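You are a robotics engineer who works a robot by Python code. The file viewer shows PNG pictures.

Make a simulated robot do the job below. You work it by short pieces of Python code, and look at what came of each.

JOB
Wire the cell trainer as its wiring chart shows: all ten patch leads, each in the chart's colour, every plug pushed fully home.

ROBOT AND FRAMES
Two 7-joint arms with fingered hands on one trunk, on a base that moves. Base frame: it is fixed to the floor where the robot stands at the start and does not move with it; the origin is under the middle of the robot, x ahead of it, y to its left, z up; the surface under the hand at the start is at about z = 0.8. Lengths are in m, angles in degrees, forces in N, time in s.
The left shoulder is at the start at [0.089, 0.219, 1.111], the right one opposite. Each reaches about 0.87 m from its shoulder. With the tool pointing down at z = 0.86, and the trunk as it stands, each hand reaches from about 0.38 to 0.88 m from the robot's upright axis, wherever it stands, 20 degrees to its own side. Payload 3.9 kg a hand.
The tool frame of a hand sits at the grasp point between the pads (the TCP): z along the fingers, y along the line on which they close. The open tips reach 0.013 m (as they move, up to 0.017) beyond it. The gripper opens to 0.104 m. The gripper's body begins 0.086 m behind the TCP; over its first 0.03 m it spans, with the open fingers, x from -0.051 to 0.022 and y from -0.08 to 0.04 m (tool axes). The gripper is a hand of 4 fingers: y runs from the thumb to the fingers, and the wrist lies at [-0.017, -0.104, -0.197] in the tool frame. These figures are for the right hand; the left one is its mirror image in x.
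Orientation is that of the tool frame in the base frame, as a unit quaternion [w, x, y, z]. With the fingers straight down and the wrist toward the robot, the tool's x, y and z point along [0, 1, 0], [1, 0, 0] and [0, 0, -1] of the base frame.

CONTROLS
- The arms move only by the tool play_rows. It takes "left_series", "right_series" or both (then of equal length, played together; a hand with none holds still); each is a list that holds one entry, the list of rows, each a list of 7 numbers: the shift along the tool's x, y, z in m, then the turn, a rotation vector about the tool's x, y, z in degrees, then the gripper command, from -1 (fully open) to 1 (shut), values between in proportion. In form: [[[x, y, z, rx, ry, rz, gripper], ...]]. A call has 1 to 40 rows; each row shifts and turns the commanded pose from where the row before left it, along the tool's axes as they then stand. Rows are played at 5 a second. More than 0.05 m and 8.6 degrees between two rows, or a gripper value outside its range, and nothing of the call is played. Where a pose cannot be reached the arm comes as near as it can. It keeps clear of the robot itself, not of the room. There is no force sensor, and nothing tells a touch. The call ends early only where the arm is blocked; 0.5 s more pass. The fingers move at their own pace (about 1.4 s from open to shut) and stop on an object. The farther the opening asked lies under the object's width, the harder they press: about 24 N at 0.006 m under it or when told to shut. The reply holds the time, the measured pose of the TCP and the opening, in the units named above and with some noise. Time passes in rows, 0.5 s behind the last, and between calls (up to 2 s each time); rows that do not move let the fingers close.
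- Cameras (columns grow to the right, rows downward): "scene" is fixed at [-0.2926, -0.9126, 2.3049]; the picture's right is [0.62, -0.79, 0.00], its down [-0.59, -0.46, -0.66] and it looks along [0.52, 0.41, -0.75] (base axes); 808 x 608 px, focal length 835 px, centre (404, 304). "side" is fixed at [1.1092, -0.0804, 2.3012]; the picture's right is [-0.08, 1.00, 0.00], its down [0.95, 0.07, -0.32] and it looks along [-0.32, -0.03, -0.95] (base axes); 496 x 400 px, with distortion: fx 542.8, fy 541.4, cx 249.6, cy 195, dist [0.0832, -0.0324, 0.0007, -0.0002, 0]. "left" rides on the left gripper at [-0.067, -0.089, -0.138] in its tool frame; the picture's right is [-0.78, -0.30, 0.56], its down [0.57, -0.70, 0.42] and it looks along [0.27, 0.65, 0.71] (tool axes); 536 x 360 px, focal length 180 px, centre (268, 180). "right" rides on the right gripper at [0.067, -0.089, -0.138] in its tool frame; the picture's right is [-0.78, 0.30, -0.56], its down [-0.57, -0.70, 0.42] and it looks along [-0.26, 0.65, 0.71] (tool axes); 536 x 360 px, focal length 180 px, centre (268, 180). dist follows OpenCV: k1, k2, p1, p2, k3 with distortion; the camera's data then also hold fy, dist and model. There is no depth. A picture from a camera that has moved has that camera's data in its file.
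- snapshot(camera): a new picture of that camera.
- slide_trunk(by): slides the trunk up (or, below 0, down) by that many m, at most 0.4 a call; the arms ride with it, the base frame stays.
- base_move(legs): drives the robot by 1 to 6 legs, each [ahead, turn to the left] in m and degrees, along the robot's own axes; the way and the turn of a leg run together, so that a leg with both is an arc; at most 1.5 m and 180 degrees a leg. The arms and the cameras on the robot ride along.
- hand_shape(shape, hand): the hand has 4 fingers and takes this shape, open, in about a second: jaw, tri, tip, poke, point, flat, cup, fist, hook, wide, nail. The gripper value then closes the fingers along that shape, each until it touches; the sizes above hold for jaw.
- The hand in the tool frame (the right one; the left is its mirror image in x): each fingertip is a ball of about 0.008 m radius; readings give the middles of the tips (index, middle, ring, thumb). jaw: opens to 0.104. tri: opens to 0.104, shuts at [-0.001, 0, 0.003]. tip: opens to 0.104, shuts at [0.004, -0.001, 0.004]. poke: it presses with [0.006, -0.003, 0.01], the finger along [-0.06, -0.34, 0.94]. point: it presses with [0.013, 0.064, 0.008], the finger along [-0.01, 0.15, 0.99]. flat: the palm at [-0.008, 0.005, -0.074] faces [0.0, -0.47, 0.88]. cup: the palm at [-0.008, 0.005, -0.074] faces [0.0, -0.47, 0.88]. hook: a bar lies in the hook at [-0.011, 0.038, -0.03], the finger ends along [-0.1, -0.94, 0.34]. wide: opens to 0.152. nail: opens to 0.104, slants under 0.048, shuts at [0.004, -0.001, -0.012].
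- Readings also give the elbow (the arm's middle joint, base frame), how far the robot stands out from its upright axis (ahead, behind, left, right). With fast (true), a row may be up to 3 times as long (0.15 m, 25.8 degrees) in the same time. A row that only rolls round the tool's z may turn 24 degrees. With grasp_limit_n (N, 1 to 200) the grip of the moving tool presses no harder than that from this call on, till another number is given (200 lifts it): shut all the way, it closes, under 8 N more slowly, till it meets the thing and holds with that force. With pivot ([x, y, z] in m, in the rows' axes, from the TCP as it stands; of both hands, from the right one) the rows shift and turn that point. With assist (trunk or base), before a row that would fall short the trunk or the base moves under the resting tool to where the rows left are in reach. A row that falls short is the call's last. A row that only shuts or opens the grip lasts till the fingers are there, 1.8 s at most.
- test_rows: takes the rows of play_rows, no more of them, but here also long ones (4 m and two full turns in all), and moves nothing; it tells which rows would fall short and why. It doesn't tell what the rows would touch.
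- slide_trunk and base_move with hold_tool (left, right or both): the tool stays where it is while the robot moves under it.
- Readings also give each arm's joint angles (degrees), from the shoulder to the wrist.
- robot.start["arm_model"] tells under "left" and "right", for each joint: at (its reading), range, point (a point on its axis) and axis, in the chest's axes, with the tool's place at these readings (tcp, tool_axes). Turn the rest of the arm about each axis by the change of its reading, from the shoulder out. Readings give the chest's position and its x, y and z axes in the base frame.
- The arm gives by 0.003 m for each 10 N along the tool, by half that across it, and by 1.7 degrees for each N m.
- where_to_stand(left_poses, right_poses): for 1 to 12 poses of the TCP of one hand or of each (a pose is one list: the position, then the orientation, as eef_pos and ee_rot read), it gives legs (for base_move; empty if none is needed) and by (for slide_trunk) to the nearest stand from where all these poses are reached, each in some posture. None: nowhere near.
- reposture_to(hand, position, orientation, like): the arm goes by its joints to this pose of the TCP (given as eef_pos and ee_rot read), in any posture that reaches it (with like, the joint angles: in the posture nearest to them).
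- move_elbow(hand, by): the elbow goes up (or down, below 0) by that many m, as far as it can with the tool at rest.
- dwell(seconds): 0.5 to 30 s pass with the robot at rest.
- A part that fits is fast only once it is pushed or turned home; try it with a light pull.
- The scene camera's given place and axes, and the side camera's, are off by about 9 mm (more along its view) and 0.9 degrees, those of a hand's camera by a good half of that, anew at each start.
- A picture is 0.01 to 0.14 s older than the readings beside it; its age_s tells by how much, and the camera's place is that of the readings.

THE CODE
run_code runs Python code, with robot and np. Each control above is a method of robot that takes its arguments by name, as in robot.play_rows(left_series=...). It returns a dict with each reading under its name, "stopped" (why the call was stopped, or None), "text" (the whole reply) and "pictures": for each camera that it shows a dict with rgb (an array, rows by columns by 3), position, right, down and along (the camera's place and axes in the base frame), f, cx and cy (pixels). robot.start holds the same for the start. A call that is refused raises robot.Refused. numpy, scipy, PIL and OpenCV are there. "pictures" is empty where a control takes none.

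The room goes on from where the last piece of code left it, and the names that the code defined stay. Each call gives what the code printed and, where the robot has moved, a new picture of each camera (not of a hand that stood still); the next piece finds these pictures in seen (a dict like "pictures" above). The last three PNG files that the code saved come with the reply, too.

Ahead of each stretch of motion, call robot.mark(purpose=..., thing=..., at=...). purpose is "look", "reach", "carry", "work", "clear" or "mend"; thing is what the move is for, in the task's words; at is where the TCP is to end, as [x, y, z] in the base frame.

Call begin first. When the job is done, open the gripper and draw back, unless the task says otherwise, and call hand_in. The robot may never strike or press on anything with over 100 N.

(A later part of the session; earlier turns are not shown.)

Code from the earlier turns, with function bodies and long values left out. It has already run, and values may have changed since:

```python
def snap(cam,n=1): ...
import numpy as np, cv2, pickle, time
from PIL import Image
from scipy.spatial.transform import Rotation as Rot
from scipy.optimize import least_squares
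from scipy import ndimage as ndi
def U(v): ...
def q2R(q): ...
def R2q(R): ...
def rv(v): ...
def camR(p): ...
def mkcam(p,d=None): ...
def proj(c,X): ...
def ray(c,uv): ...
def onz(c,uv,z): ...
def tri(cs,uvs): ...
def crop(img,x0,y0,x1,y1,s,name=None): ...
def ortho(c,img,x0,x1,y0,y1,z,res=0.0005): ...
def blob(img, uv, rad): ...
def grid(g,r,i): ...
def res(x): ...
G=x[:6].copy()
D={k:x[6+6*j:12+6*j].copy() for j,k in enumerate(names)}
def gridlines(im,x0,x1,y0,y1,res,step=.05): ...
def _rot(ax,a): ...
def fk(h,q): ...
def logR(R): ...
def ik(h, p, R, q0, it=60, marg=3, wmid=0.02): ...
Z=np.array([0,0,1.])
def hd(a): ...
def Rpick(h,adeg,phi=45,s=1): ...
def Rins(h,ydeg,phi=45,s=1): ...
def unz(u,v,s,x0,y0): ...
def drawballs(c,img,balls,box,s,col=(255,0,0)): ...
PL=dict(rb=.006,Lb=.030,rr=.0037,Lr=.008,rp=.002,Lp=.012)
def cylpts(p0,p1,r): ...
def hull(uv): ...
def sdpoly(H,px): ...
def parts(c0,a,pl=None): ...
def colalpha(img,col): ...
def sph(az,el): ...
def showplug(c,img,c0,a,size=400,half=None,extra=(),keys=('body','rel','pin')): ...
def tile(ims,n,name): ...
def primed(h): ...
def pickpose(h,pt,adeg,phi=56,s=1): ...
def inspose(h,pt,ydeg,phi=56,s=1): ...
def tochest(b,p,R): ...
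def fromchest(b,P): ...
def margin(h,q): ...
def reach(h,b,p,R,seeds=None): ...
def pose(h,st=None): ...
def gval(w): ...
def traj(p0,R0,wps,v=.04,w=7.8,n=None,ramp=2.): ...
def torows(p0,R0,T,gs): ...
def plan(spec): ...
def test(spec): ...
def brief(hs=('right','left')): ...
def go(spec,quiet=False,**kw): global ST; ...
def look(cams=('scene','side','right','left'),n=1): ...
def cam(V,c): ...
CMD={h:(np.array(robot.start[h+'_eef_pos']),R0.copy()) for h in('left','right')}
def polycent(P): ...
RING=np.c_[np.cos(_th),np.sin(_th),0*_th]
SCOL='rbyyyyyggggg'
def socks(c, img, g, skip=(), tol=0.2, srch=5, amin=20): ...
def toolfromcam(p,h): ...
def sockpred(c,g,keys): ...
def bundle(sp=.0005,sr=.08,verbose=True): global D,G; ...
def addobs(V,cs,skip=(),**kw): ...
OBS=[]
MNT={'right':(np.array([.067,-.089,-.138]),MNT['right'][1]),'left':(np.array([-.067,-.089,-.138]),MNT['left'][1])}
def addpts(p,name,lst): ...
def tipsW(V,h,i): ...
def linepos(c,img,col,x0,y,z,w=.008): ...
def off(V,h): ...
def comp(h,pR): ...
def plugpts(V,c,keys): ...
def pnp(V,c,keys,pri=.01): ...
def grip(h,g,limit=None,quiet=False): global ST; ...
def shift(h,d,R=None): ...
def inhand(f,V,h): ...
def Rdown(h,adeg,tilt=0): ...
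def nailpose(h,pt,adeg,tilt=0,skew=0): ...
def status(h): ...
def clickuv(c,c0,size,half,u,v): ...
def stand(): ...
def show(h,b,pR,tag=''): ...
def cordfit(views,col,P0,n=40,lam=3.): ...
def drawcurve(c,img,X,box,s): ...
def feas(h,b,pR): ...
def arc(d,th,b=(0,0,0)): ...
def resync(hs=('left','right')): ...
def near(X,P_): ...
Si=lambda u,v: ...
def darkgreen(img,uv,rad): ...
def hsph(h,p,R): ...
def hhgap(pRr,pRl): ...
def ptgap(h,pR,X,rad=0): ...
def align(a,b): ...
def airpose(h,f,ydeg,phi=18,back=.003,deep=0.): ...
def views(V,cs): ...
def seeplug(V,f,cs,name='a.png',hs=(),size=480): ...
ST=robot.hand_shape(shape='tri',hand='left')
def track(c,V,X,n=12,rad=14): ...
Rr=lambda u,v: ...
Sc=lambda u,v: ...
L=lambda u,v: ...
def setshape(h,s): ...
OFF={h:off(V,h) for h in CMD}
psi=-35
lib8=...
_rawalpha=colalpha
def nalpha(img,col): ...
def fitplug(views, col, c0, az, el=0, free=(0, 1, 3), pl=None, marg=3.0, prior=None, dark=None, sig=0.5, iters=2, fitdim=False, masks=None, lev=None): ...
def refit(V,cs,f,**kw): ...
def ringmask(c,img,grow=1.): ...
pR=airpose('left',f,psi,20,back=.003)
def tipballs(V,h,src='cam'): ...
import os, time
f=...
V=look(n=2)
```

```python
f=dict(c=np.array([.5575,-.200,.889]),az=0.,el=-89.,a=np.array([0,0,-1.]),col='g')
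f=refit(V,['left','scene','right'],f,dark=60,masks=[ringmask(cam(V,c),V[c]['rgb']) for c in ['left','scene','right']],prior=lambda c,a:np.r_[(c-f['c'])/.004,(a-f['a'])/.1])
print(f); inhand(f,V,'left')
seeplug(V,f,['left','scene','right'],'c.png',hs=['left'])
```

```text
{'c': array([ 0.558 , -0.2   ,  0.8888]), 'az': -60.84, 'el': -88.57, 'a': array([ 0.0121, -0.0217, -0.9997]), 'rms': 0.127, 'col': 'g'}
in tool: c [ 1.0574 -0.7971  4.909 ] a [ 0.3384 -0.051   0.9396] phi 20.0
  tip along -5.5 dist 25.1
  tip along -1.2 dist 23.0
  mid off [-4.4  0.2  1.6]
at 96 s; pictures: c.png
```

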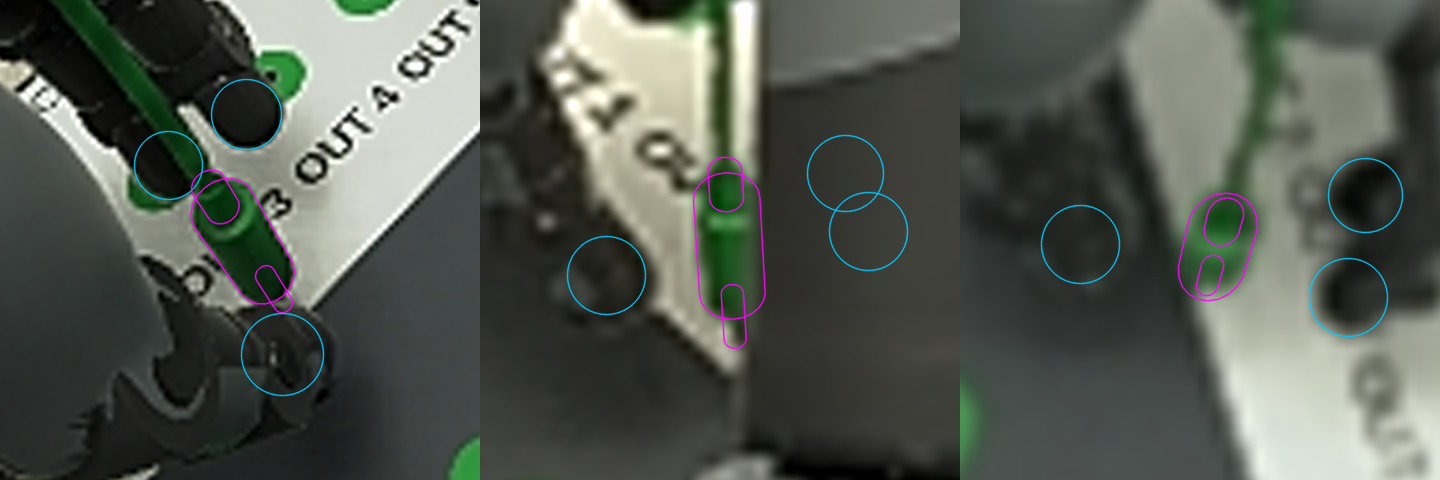

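```python
robot.mark(purpose='reach',thing='green patch lead plug (for TRACK)',at=[.558,-.200,.894])
grip('left',1,18)
V=look(n=2)
cs=['left','scene','right']
f0=f
f=refit(V,cs,f0,dark=60,masks=[ringmask(cam(V,c),V[c]['rgb']) for c in cs],prior=lambda c,a:np.r_[(c-f0['c'])/.004,(a-f0['a'])/.2])
print(f); inhand(f,V,'left'); print(V['left']['r'].keys())
seeplug(V,f,cs+['side'],'c.png',hs=['left'],size=400)
```

```text
left pos [ 0.5585 -0.1999  0.8942] err mm [ 0.3  1.3 -0.6] deg [ 0.1   0.2  -0.16] w 0.0002 q [60.4, 35.2, -82.0, 100.4, 31.3, -40.1, 78.9] el [0.42 0.27 1.12]
   tips [[-0.0074, 0.0074, 0.0049], [0.0104, 0.0081, 0.0041], [0.0294, -0.0072, -0.0549], [-0.0004, -0.0129, 0.0022]]
clock 97.2 chest [0.0368, 0.0031, 1.2253] base [0.0385, 0.0021, -8.2]
{'c': array([ 0.559 , -0.1998,  0.8918]), 'az': -153.43, 'el': -83.42, 'a': array([-0.1025, -0.0512, -0.9934]), 'rms': 0.211, 'col': 'g'}
in tool: c [0.3644 0.1519 2.0299] a [ 0.2509 -0.1285  0.9595] phi 16.4
  tip along -0.1 dist 11.0
  tip along 1.6 dist 13.0
  mid off [-4.5 -2.8  0.8]
dict_keys(['stopped', 'taken'])
at 97 s; pictures: scene, left, side, c.png
```

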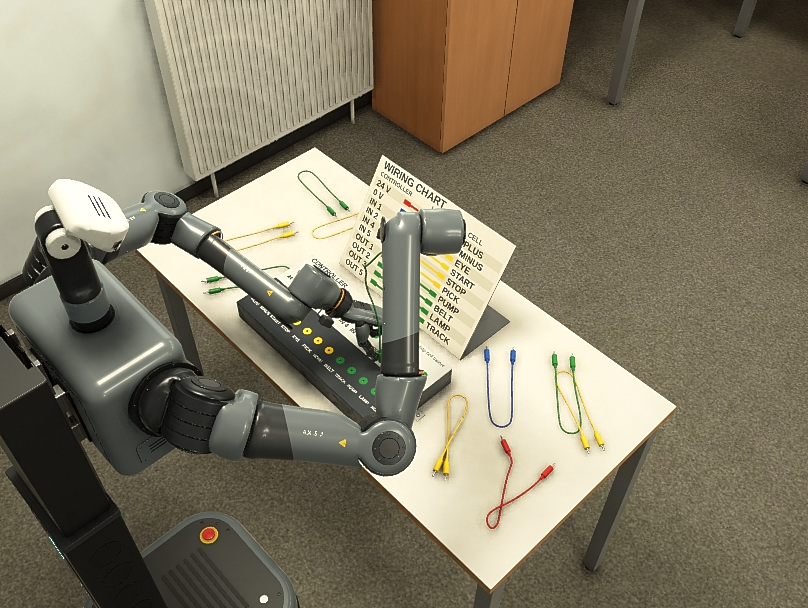

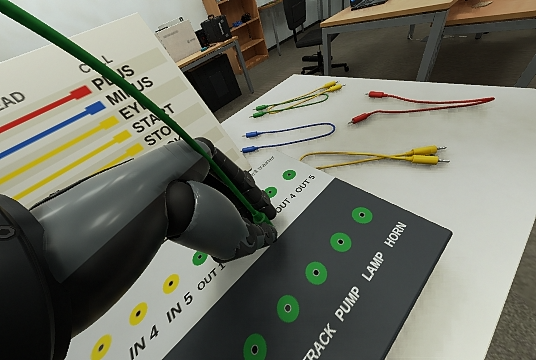

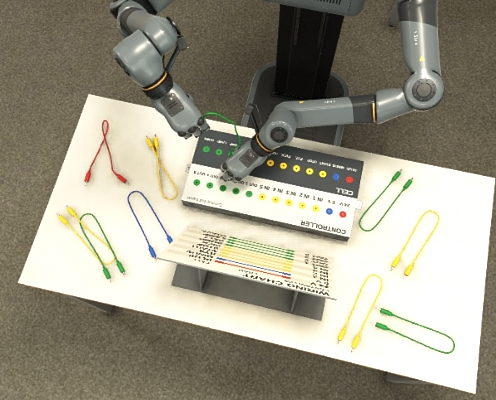

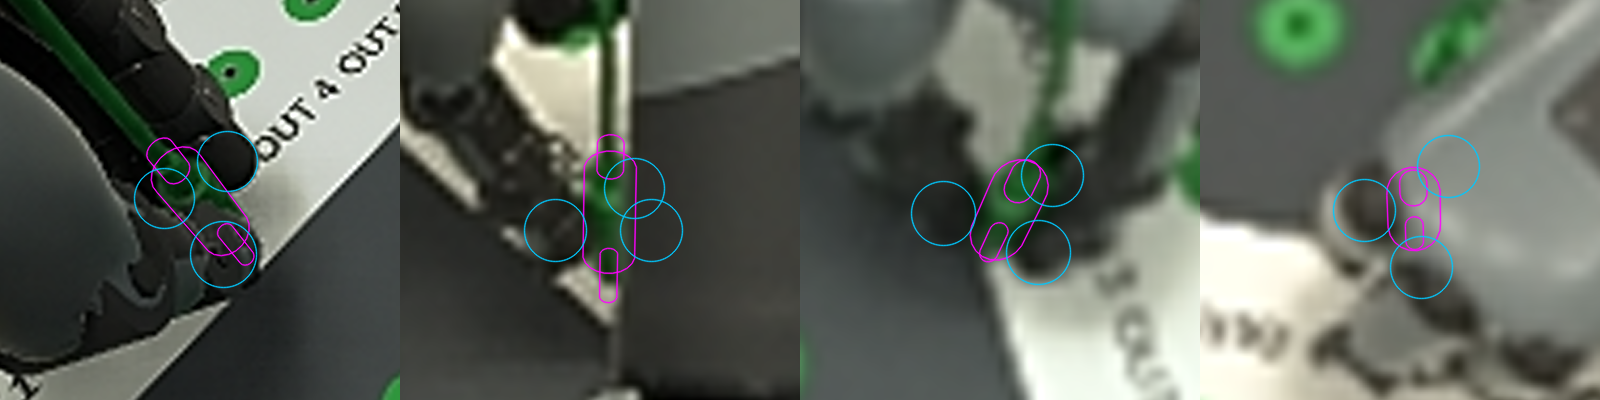

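```python
def gam(im,g=.55): return (255*(np.clip(im,0,255)/255.)**g).astype(np.uint8)
V=look(n=4)
tile([showplug(cam(V,c),gam(V[c]['rgbf']),f0['c'],None,600,half=hh) for c,hh in (('left',28),('scene',16),('right',16),('side',16))],2,'c.png')
```

```text
at 97 s; pictures: c.png
```

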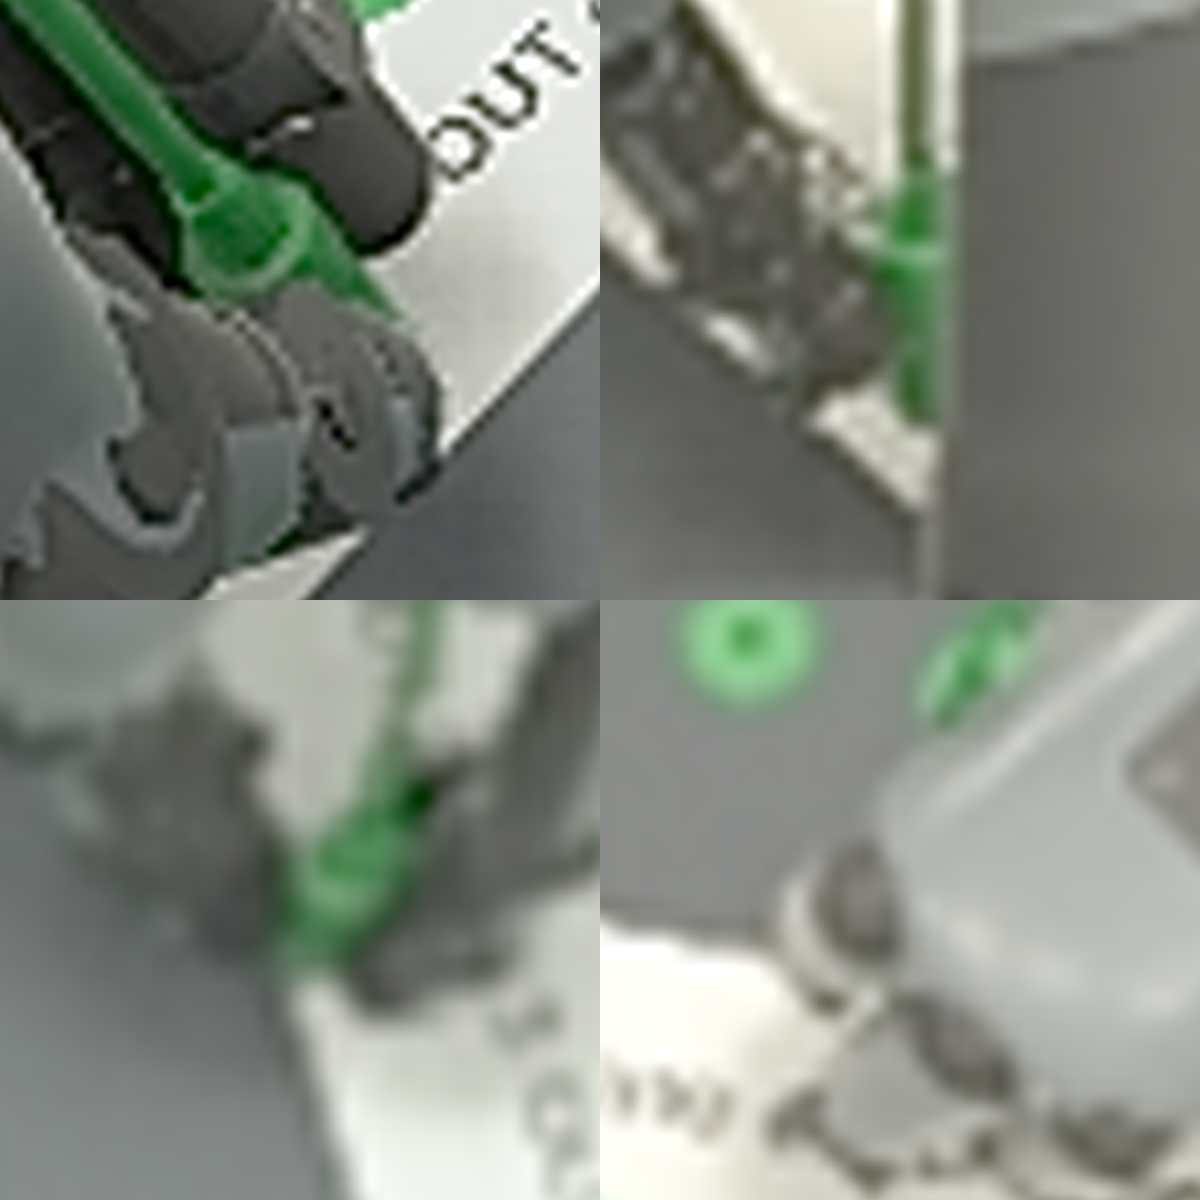

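```python
for h in('left','right'): OFF[h]=off(V,h)
S8=grid(G,1,8); S11=grid(G,0,11); print(S8,S11)
pL,RL=toolfromcam(V['left'],'left'); pR,RR=toolfromcam(V['right'],'right')
IH={'left':(np.array([.0015,-.0005,.0052]),U([.33,-.05,.94])),'right':(np.array([.0045,-.0019,.0096]),U([-.52,-.05,.85]))}
TIP=PL['Lb']/2+PL['Lp']
def yawof(R): return np.degrees(np.arctan2(R[1,1],R[0,1]))
def holdpose(h,tip,ydeg,lean=None):
    # tool pose which puts the pin's tip at tip, plug upright, tool y heading ydeg
    c_,a_=IH[h]; R=Rins(h,ydeg,0,-1); R=align(R@a_,-Z if lean is None else lean)@R; R=rv([0,0,ydeg-yawof(R)])@R
    return np.asarray(tip)-R@(c_+a_*TIP),R
print(yawof(RL),yawof(RR), RR@IH['right'][1])
PLt=holdpose('left',S8+[0,0,.005],-35)
for yd in (35,45,55):
  for tp in ([.60,-.29,.875],[.57,-.29,.875],[.54,-.28,.875]):
    PRt=holdpose('right',tp,yd); cp=PRt[0]+PRt[1]@MNT['right'][0]; d=cp-S8
    print(yd,tp,hhgap(PRt,PLt),cp.round(3),'az',np.degrees(np.arctan2(d[1],d[0])).round(),'dist',np.linalg.norm(d).round(3),feas('right',stand(),PRt) is not None)
show('left',stand(),PLt)
```

```text
[ 0.5119 -0.1584  0.8531] [ 0.5986 -0.2869  0.8531]
-34.331983284910095 34.2788413605841 [ 0.1393 -0.2597 -0.9556]
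35 [0.6, -0.29, 0.875] (0.109, (0, 2)) [ 0.536 -0.364  1.056] az -83.0 dist 0.29 True
35 [0.57, -0.29, 0.875] (0.094, (0, 2)) [ 0.506 -0.364  1.056] az -92.0 dist 0.289 True
35 [0.54, -0.28, 0.875] (0.076, (0, 2)) [ 0.476 -0.354  1.056] az -100.0 dist 0.284 True
45 [0.6, -0.29, 0.875] (0.106, (0, 2)) [ 0.55  -0.374  1.056] az -80.0 dist 0.298 True
45 [0.57, -0.29, 0.875] (0.091, (0, 2)) [ 0.52  -0.374  1.056] az -88.0 dist 0.296 True
45 [0.54, -0.28, 0.875] (0.073, (1, 2)) [ 0.49  -0.364  1.056] az -96.0 dist 0.29 True
55 [0.6, -0.29, 0.875] (0.103, (0, 2)) [ 0.565 -0.381  1.056] az -77.0 dist 0.306 True
55 [0.57, -0.29, 0.875] (0.088, (0, 2)) [ 0.535 -0.381  1.056] az -84.0 dist 0.302 True
55 [0.54, -0.28, 0.875] (0.068, (2, 2)) [ 0.505 -0.371  1.056] az -92.0 dist 0.294 True
 left ([20.0, 16.0, -46.0, 110.0, 20.0, -67.0, 39.0], 'el', [0.27, 0.25, 0.97])
at 97 s; pictures: none, as the robot has not moved
```

```python
def armsph(h,pR,b=None,q0=None):
    b=b or stand(); pc,Rc=tochest(b,*pR); q,e,pts=ik(h,pc,Rc,ST[h+'_joint angles'] if q0 is None else q0,it=60,wmid=0.005); pts=fromchest(b,pts)
    S_,r_=hsph(h,*pR); X=[S_];rr=[r_]
    for i in range(6):
        X.append(np.linspace(pts[i],pts[i+1],8)); rr.append(np.full(8,[.07,.07,.06,.055,.045,.05][i]))
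    return np.concatenate(X),np.concatenate(rr),q,e,pts
def los(C,X,S_,r_,skip=0.):
    d=U(C-X); L=np.linalg.norm(C-X); t=np.clip((S_-X)@d,skip,L); g=np.linalg.norm(S_-X-t[:,None]*d,axis=1)-r_; return round(float(g.min()),3),int(g.argmin())
CS=cam(V,'scene')['t']; CD=cam(V,'side')['t']
S_,r_,q,e,pts=armsph('right',CMD['right']); print(pts.round(3),ST['right_elbow'],los(CS,f0['c'],S_,r_))
for yd in (20,35,50):
  for tp in ([.60,-.29,.875],[.62,-.33,.875],[.57,-.33,.875],[.52,-.33,.875]):
    PRt=holdpose('right',tp,yd); S_,r_,q,e,pts=armsph('right',PRt)
    print(yd,tp,hhgap(PRt,PLt),los(CS,S8+[0,0,.01],S_,r_),los(CD,S8+[0,0,.01],S_,r_),q.round(),pts[3].round(2))
S_,r_,q,e,pts=armsph('left',PLt); print(los(CS,S8+[0,0,.005],S_,r_),los(CD,S8+[0,0,.005],S_,r_))
```

```text
[[ 0.084 -0.159  1.225]
 [ 0.09  -0.228  1.233]
 [ 0.133 -0.298  1.208]
 [ 0.257 -0.456  1.166]
 [ 0.344 -0.426  1.233]
 [ 0.526 -0.36   1.374]
 [ 0.548 -0.332  1.332]] [0.2635, -0.4503, 1.1594] (-0.008, 62)
20 [0.6, -0.29, 0.875] (0.113, (0, 2)) (0.113, 65) (0.145, 0) [ 24.  42. -13.  89.  82. -67.  -5.] [ 0.19 -0.43  1.04]
20 [0.62, -0.33, 0.875] (0.157, (0, 2)) (0.112, 62) (0.189, 0) [ 29.  42. -12.  78.  85. -70. -12.] [ 0.21 -0.42  1.06]
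20 [0.57, -0.33, 0.875] (0.136, (0, 2)) (0.131, 29) (0.169, 0) [ 19.  46.  -8.  91.  86. -70.  -9.] [ 0.16 -0.44  1.04]
20 [0.52, -0.33, 0.875] (0.129, (0, 2)) (0.106, 29) (0.161, 0) [  8.  48.  -3. 102.  87. -70.  -7.] [ 0.11 -0.45  1.04]
35 [0.6, -0.29, 0.875] (0.109, (0, 2)) (0.094, 62) (0.14, 0) [ 33.  41. -16.  76.  91. -78. -21.] [ 0.23 -0.42  1.06]
35 [0.62, -0.33, 0.875] (0.153, (0, 2)) (0.079, 52) (0.184, 0) [ 41.  40. -16.  61.  92. -82. -29.] [ 0.26 -0.41  1.08]
35 [0.57, -0.33, 0.875] (0.131, (0, 2)) (0.119, 62) (0.165, 0) [ 28.  44. -12.  79.  93. -81. -24.] [ 0.2  -0.43  1.06]
35 [0.52, -0.33, 0.875] (0.124, (2, 2)) (0.131, 29) (0.157, 0) [ 17.  48.  -7.  92.  94. -80. -21.] [ 0.15 -0.45  1.05]
50 [0.6, -0.29, 0.875] (0.104, (0, 2)) (0.062, 52) (0.136, 2) [ 44.  37. -20.  60.  95. -89. -37.] [ 0.28 -0.4   1.09]
50 [0.62, -0.33, 0.875] (0.148, (0, 2)) (0.001, 53) (0.179, 2) [ 57.  34. -21.  34.  93. -93. -50.] [ 0.32 -0.37  1.13]
50 [0.57, -0.33, 0.875] (0.127, (0, 2)) (0.086, 52) (0.158, 2) [ 39.  42. -17.  64.  97. -92. -38.] [ 0.25 -0.42  1.08]
50 [0.52, -0.33, 0.875] (0.114, (2, 2)) (0.124, 62) (0.148, 2) [ 27.  47. -13.  80.  99. -91. -34.] [ 0.2  -0.44  1.06]
(0.014, 5) (-0.006, 11)
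at 97 s; pictures: none, as the robot has not moved
```

```python
PLt=holdpose('left',S8+[0,0,.006],-35); PRt=holdpose('right',S11+[0,0,.02],35)
robot.mark(purpose='carry',thing='green patch lead (OUT 5 to TRACK)',at=[float(x) for x in PLt[0]])
spec={'left':dict(wps=[comp('left',PLt)],v=.02),'right':dict(wps=[comp('right',PRt)],v=.03)}
go(spec)
V=look(n=4)
pL,RL=toolfromcam(V['left'],'left'); fL=dict(c=pL+RL@IH['left'][0],a=RL@IH['left'][1])
tile([showplug(cam(V,c),gam(V[c]['rgbf']),fL['c']-[0,0,.01],None,600,half=hh,extra=[(S8,0)]) for c,hh in (('left',36),('scene',20),('right',24),('side',16))],2,'c.png')
```

```text
11 rows
left pos [ 0.5098 -0.1606  0.8923] err mm [-1.7 -0.4 -0.3] deg [-0.09  0.07  0.17] w 0.0 q [56.2, 43.1, -82.9, 113.4, 25.5, -44.4, 82.5] el [0.4  0.31 1.12]
   tips [[-0.0073, 0.006, 0.0047], [0.0104, 0.0081, 0.0041], [0.0296, -0.005, -0.0617], [0.001, -0.0112, 0.0033]]
right pos [ 0.6052 -0.2944  0.9056] err mm [ 0.4 -0.8 -0.8] deg [-0.09 -0.11  0.18] w 0.0045 q [32.9, 39.5, -14.9, 76.0, 89.3, -78.9, -21.4] el [ 0.23 -0.41  1.06]
   tips [[0.0072, 0.0071, 0.0043], [-0.011, -0.0015, -0.0573], [-0.0293, -0.0039, -0.065], [-0.0009, -0.0118, 0.0024]]
clock 100.0 chest [0.0366, 0.0032, 1.2271] base [0.0385, 0.0021, -8.2]
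at 100 s; pictures: scene, right, left, side, c.png
```

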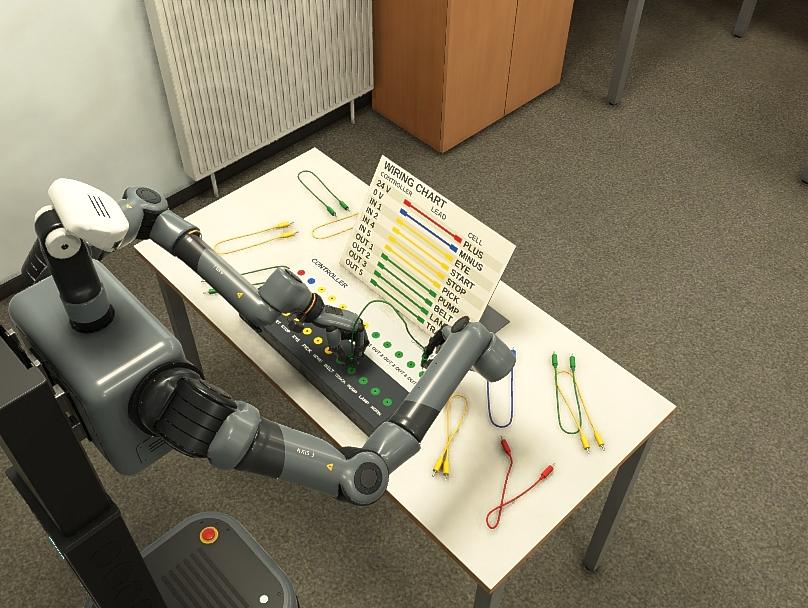

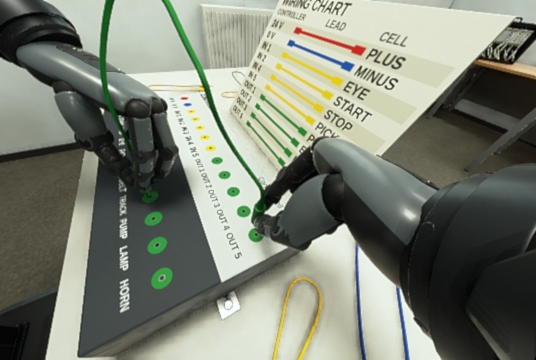

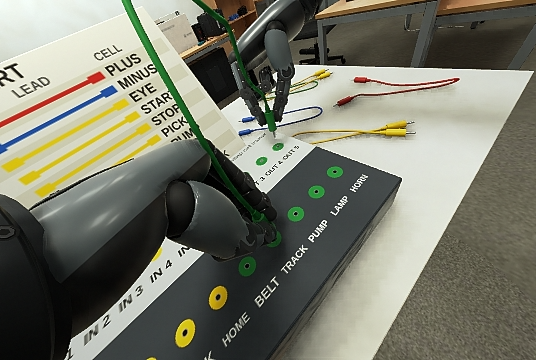

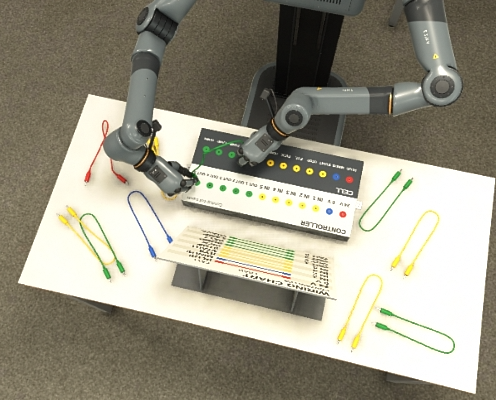

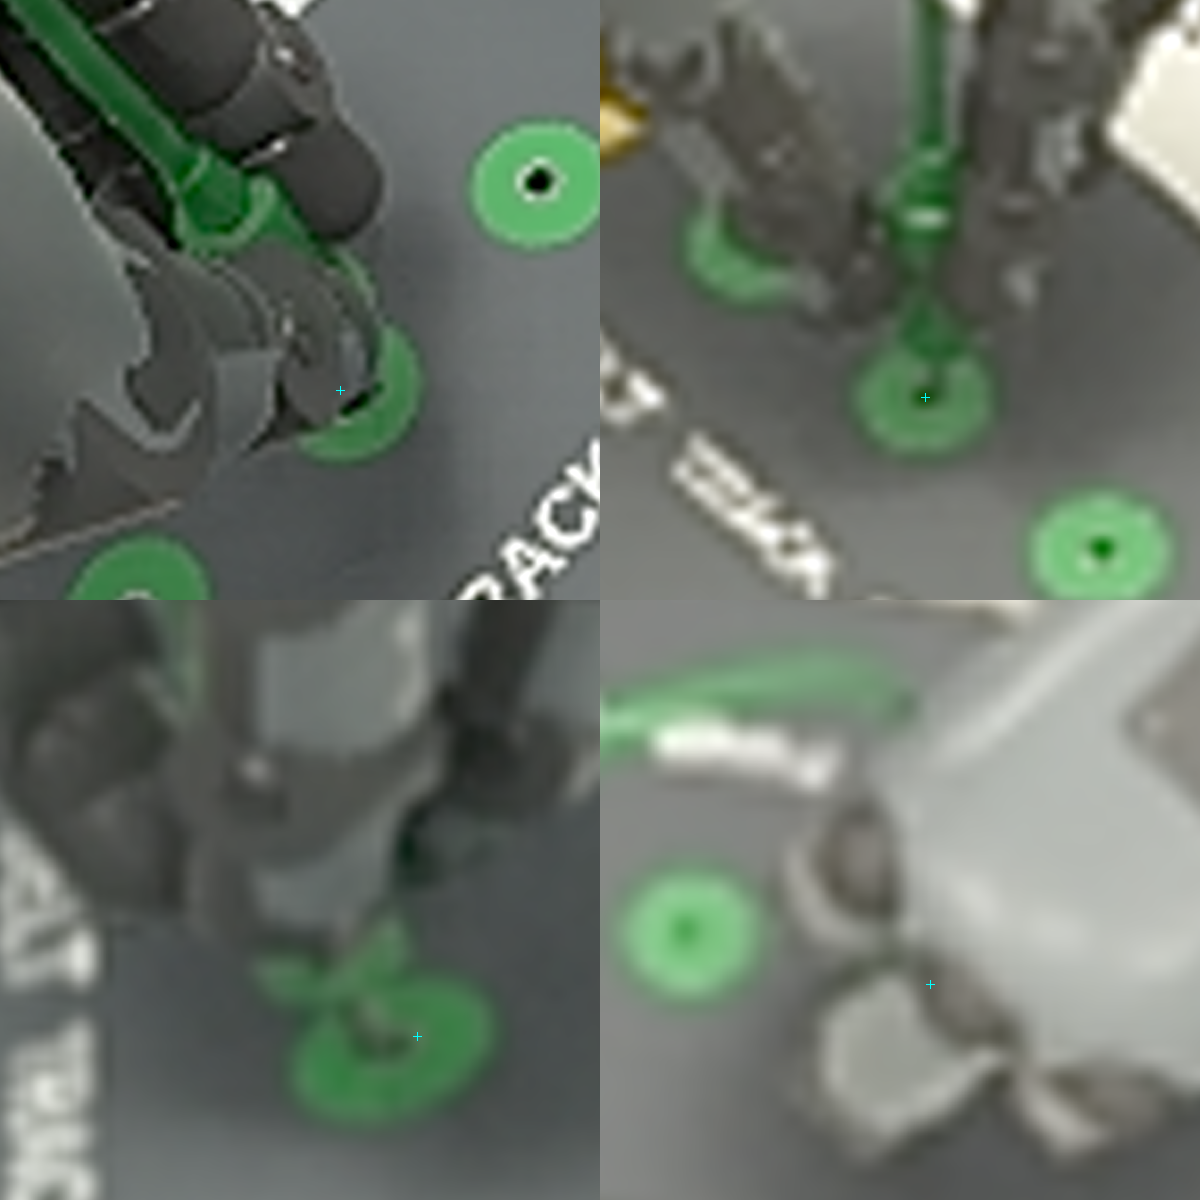

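```python
print({k:(v[:3]*1e3).round(2).tolist()+np.degrees(v[3:]).round(2).tolist() for k,v in D.items()},len(OBS),[ (o['name'],len(o['obs'])) for o in OBS])
for c in('left','right','scene','side'):
    ob=socks(cam(V,c),V[c]['rgbf'],G,tol=.25,srch=5); pr=sockpred(cam(V,c),G,list(ob))
    print(c,[(k,(v[0]-p).round(1).tolist(),round(v[1],2)) for (k,v),p in zip(ob.items(),pr)])
def marksock(V,c,cc=None,s=2):
    cc=cc or cam(V,c); im=cv2.resize(gam(V[c]['rgbf'],.7),None,fx=s,fy=s,interpolation=cv2.INTER_CUBIC)
    for r in(0,1):
        for i in range(12):
            X=grid(G,r,i)
            if ((X-cc['t'])@cc['R'])[2]>.03: cv2.polylines(im,[np.round(((proj(cc,X+RING*.01)+.5)*s-.5)*8).astype(np.int32)],True,(255,0,255),1,cv2.LINE_AA,3)
    return im
Image.fromarray(marksock(V,'right',s=4)[300:1250,400:1300]).save('a.png')
Image.fromarray(marksock(V,'left',s=4)[500:1440,500:1500]).save('b.png')
```

```text
{'scene': [-0.61, 2.24, 3.81, 0.58, 0.46, -0.24], 'side': [-0.49, -2.0, 4.41, -0.03, -0.6, 0.16], 'left': [3.56, -3.22, 6.11, 0.45, -0.07, 0.06], 'right': [0.66, 0.45, -8.23, -0.34, -0.21, -0.31]} 12 [('side', 24), ('left', 20), ('right', 22), ('scene', 24), ('right', 6), ('right', 7), ('left', 16), ('left', 6), ('right', 3), ('left', 22), ('right', 21), ('left', 11)]
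left [((0, 10), [0.7, -0.2], np.float64(1.01)), ((0, 11), [0.5, 0.1], np.float64(1.02)), ((1, 5), [1.8, -1.0], np.float64(0.93)), ((1, 6), [1.1, -0.7], np.float64(0.94)), ((1, 7), [1.2, -0.5], np.float64(0.93)), ((1, 9), [0.9, -0.3], np.float64(0.94)), ((1, 10), [0.8, -0.3], np.float64(0.96)), ((1, 11), [0.7, -0.2], np.float64(0.98))]
right [((0, 2), [-1.0, 0.6], np.float64(1.17)), ((0, 3), [-1.1, 0.4], np.float64(1.12)), ((0, 4), [-1.1, 0.5], np.float64(1.05)), ((0, 5), [-1.2, 0.6], np.float64(1.02)), ((0, 6), [-1.4, 0.7], np.float64(0.98)), ((0, 7), [-1.4, 0.7], np.float64(0.97)), ((0, 8), [-1.5, 0.8], np.float64(0.95)), ((0, 9), [-1.7, 0.9], np.float64(0.87)), ((0, 10), [-1.8, 1.0], np.float64(0.89)), ((1, 9), [-2.1, 1.0], np.float64(1.03)), ((1, 10), [-2.3, 1.2], np.float64(1.0)), ((1, 11), [-2.6, 1.2], np.float64(0.97))]
scene [((0, 0), [-0.0, 0.1], np.float64(0.89)), ((0, 1), [0.0, -0.0], np.float64(1.0)), ((0, 2), [0.1, 0.1], np.float64(1.01)), ((0, 3), [-0.0, -0.0], np.float64(1.01)), ((0, 4), [0.2, -0.6], np.float64(0.93)), ((0, 7), [0.0, 0.0], np.float64(0.96)), ((0, 8), [0.1, -0.0], np.float64(0.93)), ((0, 9), [-0.1, 0.0], np.float64(0.91)), ((0, 10), [0.0, 0.0], np.float64(0.95)), ((1, 4), [-0.1, -0.0], np.float64(1.13)), ((1, 5), [-0.0, -0.0], np.float64(1.16)), ((1, 8), [-0.1, -0.3], np.float64(1.05)), ((1, 9), [-0.0, 0.0], np.float64(1.09)), ((1, 10), [0.0, 0.0], np.float64(1.1)), ((1, 11), [-0.0, -0.0], np.float64(1.07))]
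side [((0, 0), [-0.1, 0.0], np.float64(0.96)), ((0, 1), [0.1, -0.0], np.float64(0.95)), ((0, 2), [0.0, 0.0], np.float64(1.09)), ((0, 3), [-0.1, 0.0], np.float64(1.1)), ((0, 4), [-0.0, -0.0], np.float64(1.09)), ((0, 5), [-0.0, 0.1], np.float64(1.11)), ((0, 6), [-0.0, -0.1], np.float64(1.12)), ((0, 7), [-0.1, 0.1], np.float64(1.02)), ((0, 8), [-0.0, 0.0], np.float64(1.08)), ((0, 9), [0.1, 0.0], np.float64(1.04)), ((0, 10), [-0.0, 0.1], np.float64(1.1)), ((1, 0), [0.0, 0.1], np.float64(1.17)), ((1, 1), [0.0, -0.0], np.float64(1.22)), ((1, 2), [-0.1, -0.0], np.float64(1.23)), ((1, 3), [0.0, 0.0], np.float64(1.23)), ((1, 4), [0.0, -0.1], np.float64(1.23)), ((1, 5), [-0.0, 0.1], np.float64(1.21)), ((1, 6), [0.1, 0.1], np.float64(1.23)), ((1, 9), [0.0, 0.0], np.float64(1.2))]
at 100 s; pictures: a.png, b.png
```

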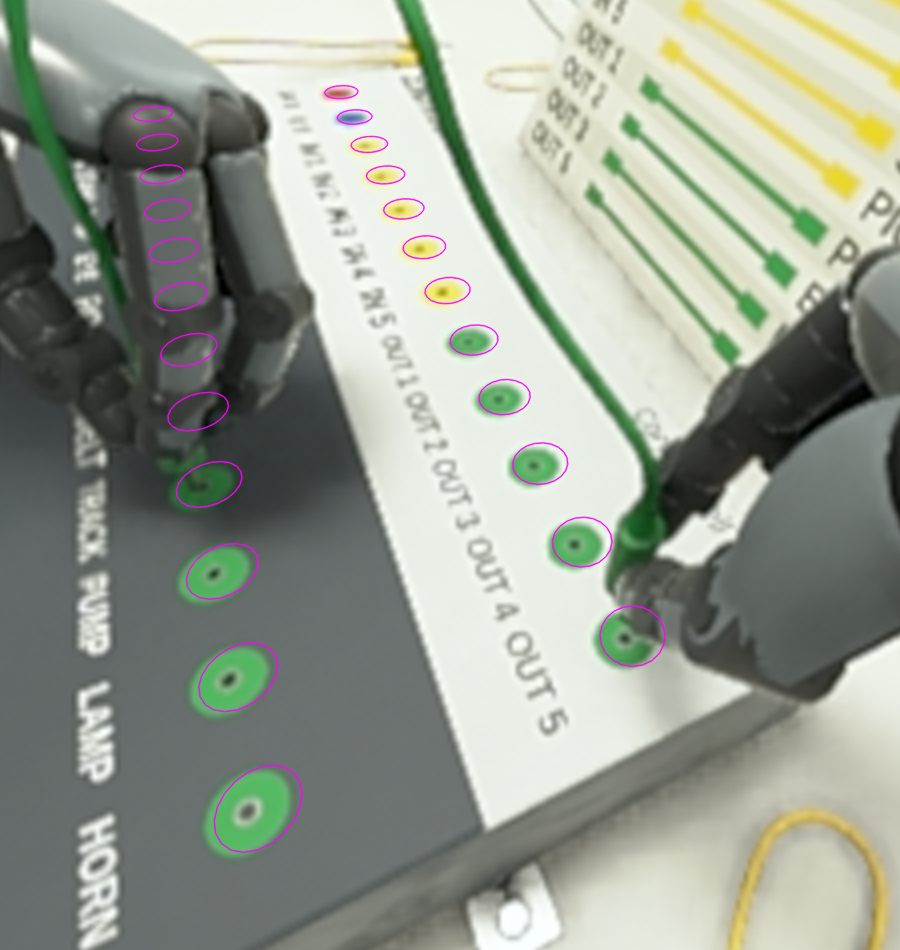

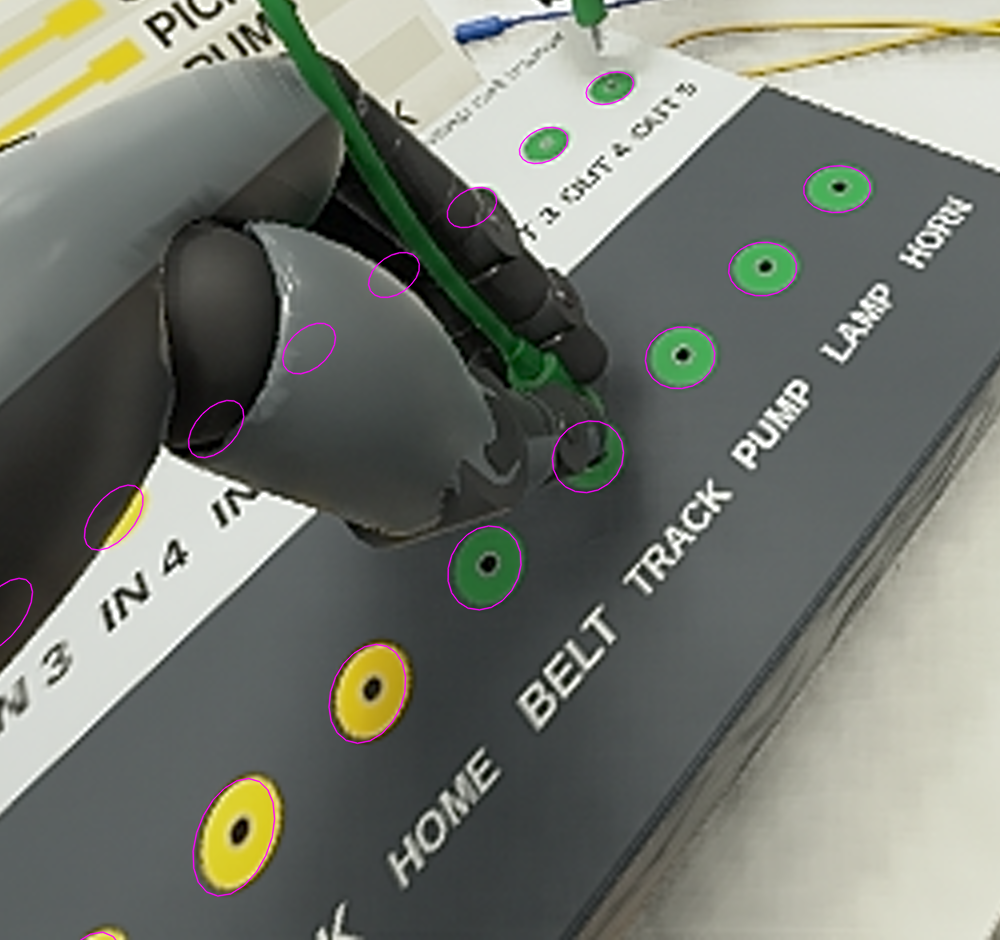

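```python
def relcam(V,c,skip=(),pri=.004,prr=.4,quiet=False,tol=.22):
    c0=cam(V,c); cc=c0
    def mk(x):
        cc=dict(c0); cc['t']=c0['t']+x[:3]; cc['R']=Rot.from_rotvec(x[3:]).as_matrix()@c0['R']; return cc
    for it in range(2):
        ob=socks(cc,V[c]['rgbf'],G,skip,tol=tol,srch=5 if it==0 else 3)
        if not ob: 
            print(c,'no sockets'); return c0
        uv=np.array([v[0] for v in ob.values()])
        s=least_squares(lambda x:np.r_[((sockpred(mk(x),G,list(ob))-uv)/.12).ravel(),x[:3]/pri,x[3:]/np.radians(prr)],np.zeros(6),x_scale=.001,loss='soft_l1'); cc=mk(s.x)
    sd=np.sqrt(np.diag(np.linalg.inv(s.jac.T@s.jac)))
    if not quiet: print(c,'n',len(ob),'dt',(s.x[:3]*1e3).round(2),'dr',np.degrees(s.x[3:]).round(2),'sd',(sd[:3]*1e3).round(2),'rms',np.sqrt(np.mean(s.fun**2)).round(2))
    return cc
for c in('left','right'): relcam(V,c,skip=[(1,8),(0,11)]); relcam(V,c,skip=[(1,8),(0,11)],prr=.03)
Dold={k:v.copy() for k,v in D.items()}; Gold=G.copy()
addobs(V,['left','right'],skip=[(1,8)],tol=.2,srch=5)
bundle(sp=.001,sr=.12)
```

```text
left n 7 dt [0.53 0.71 0.87] dr [0.1  0.06 0.04] sd [0.52 0.5  0.31] rms 0.6
left n 7 dt [0.38 1.11 0.67] dr [0.01 0.   0.  ] sd [0.13 0.14 0.16] rms 0.65
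right n 12 dt [ 2.25 -0.5   1.11] dr [-0.06 -0.09  0.03] sd [0.58 0.29 0.37] rms 0.38
right n 12 dt [ 2.55 -0.68  0.98] dr [-0.   -0.01  0.02] sd [0.15 0.16 0.21] rms 0.44
left 8 area 0.95 off [-0.9   0.32]
right 12 area 0.99 off [ 1.5  -0.78]
G [ 0.578  -0.0723  0.8531 -0.151   0.038   0.105 ] sd mm [0.52 0.4  0.81] rms 0.67
scene [-0.58  2.3   3.29] [ 0.577  0.45  -0.231] sd [2.83 2.78 2.4 ]
side [-0.5  -1.97  4.  ] [-0.02  -0.596  0.162] sd [3.8  4.1  1.83]
left [ 2.99 -3.08  5.71] [ 0.433 -0.051  0.071] sd [0.65 0.6  0.74]
right [ 0.91  0.24 -8.41] [-0.35  -0.214 -0.322] sd [0.59 0.62 0.78]
   left 16 [ 0.49 -0.15  0.4 ] [-0.02  -0.021  0.003]
   left 6 [0.45 0.23 0.03] [ 0.009  0.054 -0.021]
   right 3 [-0.08  0.89 -0.27] [ 0.01  -0.006  0.031]
   left 22 [ 0.85 -0.55  0.23] [0.095 0.004 0.025]
   right 21 [-0.1  -0.33 -0.1 ] [-0.004 -0.032  0.041]
   left 11 [-0.84  0.38 -0.27] [-0.013  0.019  0.015]
   left 8 [-0.46  0.02 -0.55] [-0.014 -0.017  0.008]
   right 12 [ 1.8  -1.05  0.12] [ 0.033  0.047 -0.061]
at 100 s; pictures: none, as the robot has not moved
```

```python
src='''
def cam(V,c): return V[c]['cc'] if 'cc' in V[c] else mkcam(V[c],D[c])
def rel(V,skip=(),quiet=False):
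    for c in('left','right'):
        if c in V:
            V[c].pop('cc',None); c0=cam(V,c); cc=relcam(V,c,skip,prr=.06,pri=.002,quiet=quiet); V[c]['cc']=cc; V[c]['dt']=cc['t']-c0['t']
    return V
def truetool(V,h):
    p,R=toolfromcam(V[h],h); return p+V[h].get('dt',0),R
def fingersph(V,h):
    st=V[h]['st']; p,R=truetool(V,h); m=np.array([1,1,1] if h=='right' else [-1,1,1]); t=np.array(st[h+'_fingertips'])*m
    ch=[[(t[3],.0085),(t[3]+[.002,-.016,-.016],.012),([.004,-.038,-.03],.014),([.005,-.041,-.047],.016)],
        [(t[0],.008),(t[0]+[.002,.014,-.016],.01),([.011,t[0][1]*.3+.033,-.03],.011),([.012,.034,-.05],.011)]]
    if t[1][2]>-.02: ch.append([(t[1],.008),(t[1]+[0,.014,-.016],.01),([-.011,t[1][1]*.3+.033,-.03],.011),([-.011,.034,-.05],.011)])
    X=[];r=[]
    for c_ in ch:
        for (a,ra),(b,rb) in zip(c_[:-1],c_[1:]): X.append(np.linspace(a,b,5)); r.append(np.linspace(ra,rb,5))
    return p+(np.concatenate(X)*m)@R.T,np.concatenate(r)
def occl(c,px,X,r,c0,a):
    d=ray(c,px); w=X-c['t']; t=d@w.T; dist=np.sqrt(np.maximum((w*w).sum(1)[None]-t*t,0))
    w0=c0-c['t']; da=d@a; tp=(d@w0-da*(w0@a))/np.maximum(1-da*da,.05)
    return ((dist<r[None]+.6*t/c['f'])&(t-np.sqrt(np.maximum(r[None]**2-dist**2,0))<tp[:,None]+.001)).any(1)
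PTS=dict(tip=lambda c,a:c+a*TIP,front=lambda c,a:c+a*PL['Lb']/2,rear=lambda c,a:c-a*PL['Lb']/2,top=lambda c,a:c-a*(PL['Lb']/2+PL['Lr']))
def fit2(V,cs,f,hs=(),clicks=(),prior=None,marg=3.,iters=2,sig=.5,pc=.004,pa=.2,wt=None,masks=None):
    col=f['col']; c0=np.array(f['c'],float); a=U(f['a']); lev=.85 if col=='y' else .6
    SP=[fingersph(V,h) for h in hs]
    for it in range(iters):
        e1=U(np.cross(a,[.3,.9,.1])); e2=np.cross(a,e1); dat=[]
        for n in cs:
            c=cam(V,n); img=V[n]['rgbf']; P_=parts(c0,a); Hb=hull(proj(c,np.r_[cylpts(*P_['body']),cylpts(*P_['rel'])]))
            lo=np.maximum(np.floor(Hb.min(0)-marg-1).astype(int),0); hi=np.minimum(np.ceil(Hb.max(0)+marg+1).astype(int),[img.shape[1]-1,img.shape[0]-1])
            if (hi<=lo).any(): continue
            uu,vv=np.meshgrid(np.arange(lo[0],hi[0]+1),np.arange(lo[1],hi[1]+1)); px=np.c_[uu.ravel(),vv.ravel()].astype(float)
            sd=sdpoly(Hb,px); px=px[sd<marg]; sd=sd[sd<marg]; ii=(px[:,1].astype(int),px[:,0].astype(int))
            al=nalpha(img,col)[ii]; oc=np.zeros(len(px),bool)
            for X,r in SP: oc|=occl(c,px,X,r,c0,a)
            if masks and n in masks: oc|=masks[n][ii]
            Xp=onz(c,px,G[2]); ds=np.array([np.linalg.norm(Xp-grid(G,r,i),axis=1) for r in(0,1) for i in range(12) if SCOL[i]==col]).min(0)
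            rg=ds<.0103+1.3*np.linalg.norm(c0-c['t'])/c['f']
            o=(sd>marg*.5)&~rg; bg=np.percentile(al[o],40) if o.sum()>4 else 0.; fg=np.percentile(al[sd<0],85)
            dat.append((c,px,np.clip((al-bg)/(lev*max(fg-bg,5)),0,1),oc,rg,(wt or {}).get(n,1.)))
        def un(v): y=v-1; return c0+y[:3]*.001,U(a+.05*(y[3]*e1+y[4]*e2))
        def res(v):
            cc,aa=un(v); P_=parts(cc,aa); out=[]
            for c,px,al,oc,rg,w in dat:
                sd=np.min([sdpoly(hull(proj(c,cylpts(*P_[k]))),px) for k in('body','rel','cord')],0); e=1/(1+np.exp(np.clip(sd/sig,-30,30)))-al
                e=np.where(oc,np.minimum(e,0),e); e=np.where(rg,np.maximum(e,0),e); out.append(e*w)
            for n,k,uv,sg in clicks: out.append(.4*(proj(cam(V,n),PTS[k](cc,aa))-uv)/sg)
            out+=[.4*(cc-f['c'])/pc,.4*(aa-f['a'])/pa]
            if prior: out.append(.4*np.atleast_1d(prior(cc,aa)))
            return np.concatenate(out)
        s=least_squares(res,np.ones(5),diff_step=.02,loss='soft_l1',f_scale=.4); c0,a=un(s.x)
    C=np.linalg.inv(s.jac.T@s.jac)*.16; J=np.c_[np.eye(3)*.001,.05*TIP*e1,.05*TIP*e2]
    return dict(c=c0,a=a,col=col,az=float(np.degrees(np.arctan2(a[1],a[0]))),el=float(np.degrees(np.arcsin(a[2]))),tip=c0+a*TIP,sd=np.sqrt(np.diag(J@C@J.T)),rms=float(np.sqrt(np.mean(s.fun**2))))
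def triprior(V,h,d0=.0115,sg=.0008):
    p,R=truetool(V,h); t=p+np.array(V[h]['st'][h+'_fingertips'])[[0,1,3]]@R.T
    return lambda c,a:(np.linalg.norm(np.cross(t-c,a),axis=1)-d0)/sg
def wire(V,n,f,size=500,span=.032,cen=None,marks=(),draw=True,g=.55):
    c=cam(V,n); cen=f['c']+f['a']*.006 if cen is None else cen; uv=proj(c,cen); d=((cen-c['t'])@c['R'])[2]; half=max(10,int(span/d*c['f'])); s=size/(2*half)
    x0,y0=int(uv[0])-half,int(uv[1])-half; M=np.array([[s,0,(-x0+.5)*s-.5],[0,s,(-y0+.5)*s-.5]]); im=cv2.warpAffine(gam(V[n]['rgbf'],g),M,(size,size),flags=cv2.INTER_CUBIC)
    ZM[n]=M; T=lambda X:np.round((proj(c,X)*s+M[:,2])*8).astype(np.int32)
    if draw:
        P_=parts(f['c'],f['a'])
        for k in('body','rel','pin'):
            Y=cylpts(*P_[k]); H=hull(proj(c,Y)); cv2.polylines(im,[np.round((H*s+M[:,2])*8).astype(np.int32)],True,(255,0,255),1,cv2.LINE_AA,3)
            if k=='body': cv2.polylines(im,[T(Y[:20])],True,(255,0,255),1,cv2.LINE_AA,3)
    for X in marks: cv2.polylines(im,[T(X+RING*.01)],True,(0,255,255),1,cv2.LINE_AA,3); cv2.drawMarker(im,tuple(int(x) for x in T(X)//8),(0,255,255),cv2.MARKER_CROSS,7,1)
    return im
ZM={}
def clk(n,u,v): M=ZM[n]; return (np.array([u,v])-M[:,2])/M[0,0]
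def see2(V,f,cs,marks=(),name='c.png',size=500,span=.032,g=.55):
    tile([wire(V,n,f,size,span,draw=False,g=g) for n in cs]+[wire(V,n,f,size,span,marks=marks,g=g) for n in cs],len(cs),name)
def report(V,f,h=None,S=None):
    a=f['a']; s='c %s lean(deg x,y) %s'%(f['c'],np.degrees(a[:2]).round(1))
    if 'sd' in f: s+=' sd %s rms %.2f'%((f['sd']*1e3).round(2),f['rms'])
    if S is not None: s+='\\n   tip-socket mm %s'%(((f['c']+a*TIP-S)*1e3).round(2))
    if h:
        p,R=truetool(V,h); IH[h]=(R.T@(f['c']-p),R.T@a); t=np.array(V[h]['st'][h+'_fingertips'])[[0,1,3]]-IH[h][0]
        s+='\\n   in hand c %s a %s tips along %s dist %s'%((IH[h][0]*1e3).round(1),IH[h][1].round(3),(t@IH[h][1]*1e3).round(1),(np.linalg.norm(np.cross(t,IH[h][1]),axis=1)*1e3).round(1))
    print(s)
def held(V,h,col):
    p,R=truetool(V,h); return dict(c=p+R@IH[h][0],a=R@IH[h][1],col=col)
'''
open('lib9.py','w').write(src); exec(src)
rel(V,skip=[(1,8)])
cs=['left','scene','right']
fL=fit2(V,cs,held(V,'left','g'),hs=['left'],prior=triprior(V,'left'))
report(V,fL,'left',S8); see2(V,fL,cs,[S8])
```

```text
left n 8 dt [0.05 0.56 0.52] dr [0.01 0.   0.  ] sd [0.2  0.23 0.18] rms 0.73
right n 12 dt [ 2.13 -0.5   0.82] dr [-0.01 -0.02  0.02] sd [0.26 0.19 0.28] rms 0.44
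c [ 0.5131 -0.1611  0.8874] lean(deg x,y) [ -2.6 -11.3] sd [0.46 0.57 0.35] rms 0.27
   tip-socket mm [-0.06 -8.09  7.85]
   in hand c [1.2 2.9 4.5] a [0.151 0.02  0.988] tips along [-1.   1.1 -1.5] dist [ 8.9 10.5 14.1]
at 100 s; pictures: c.png
```

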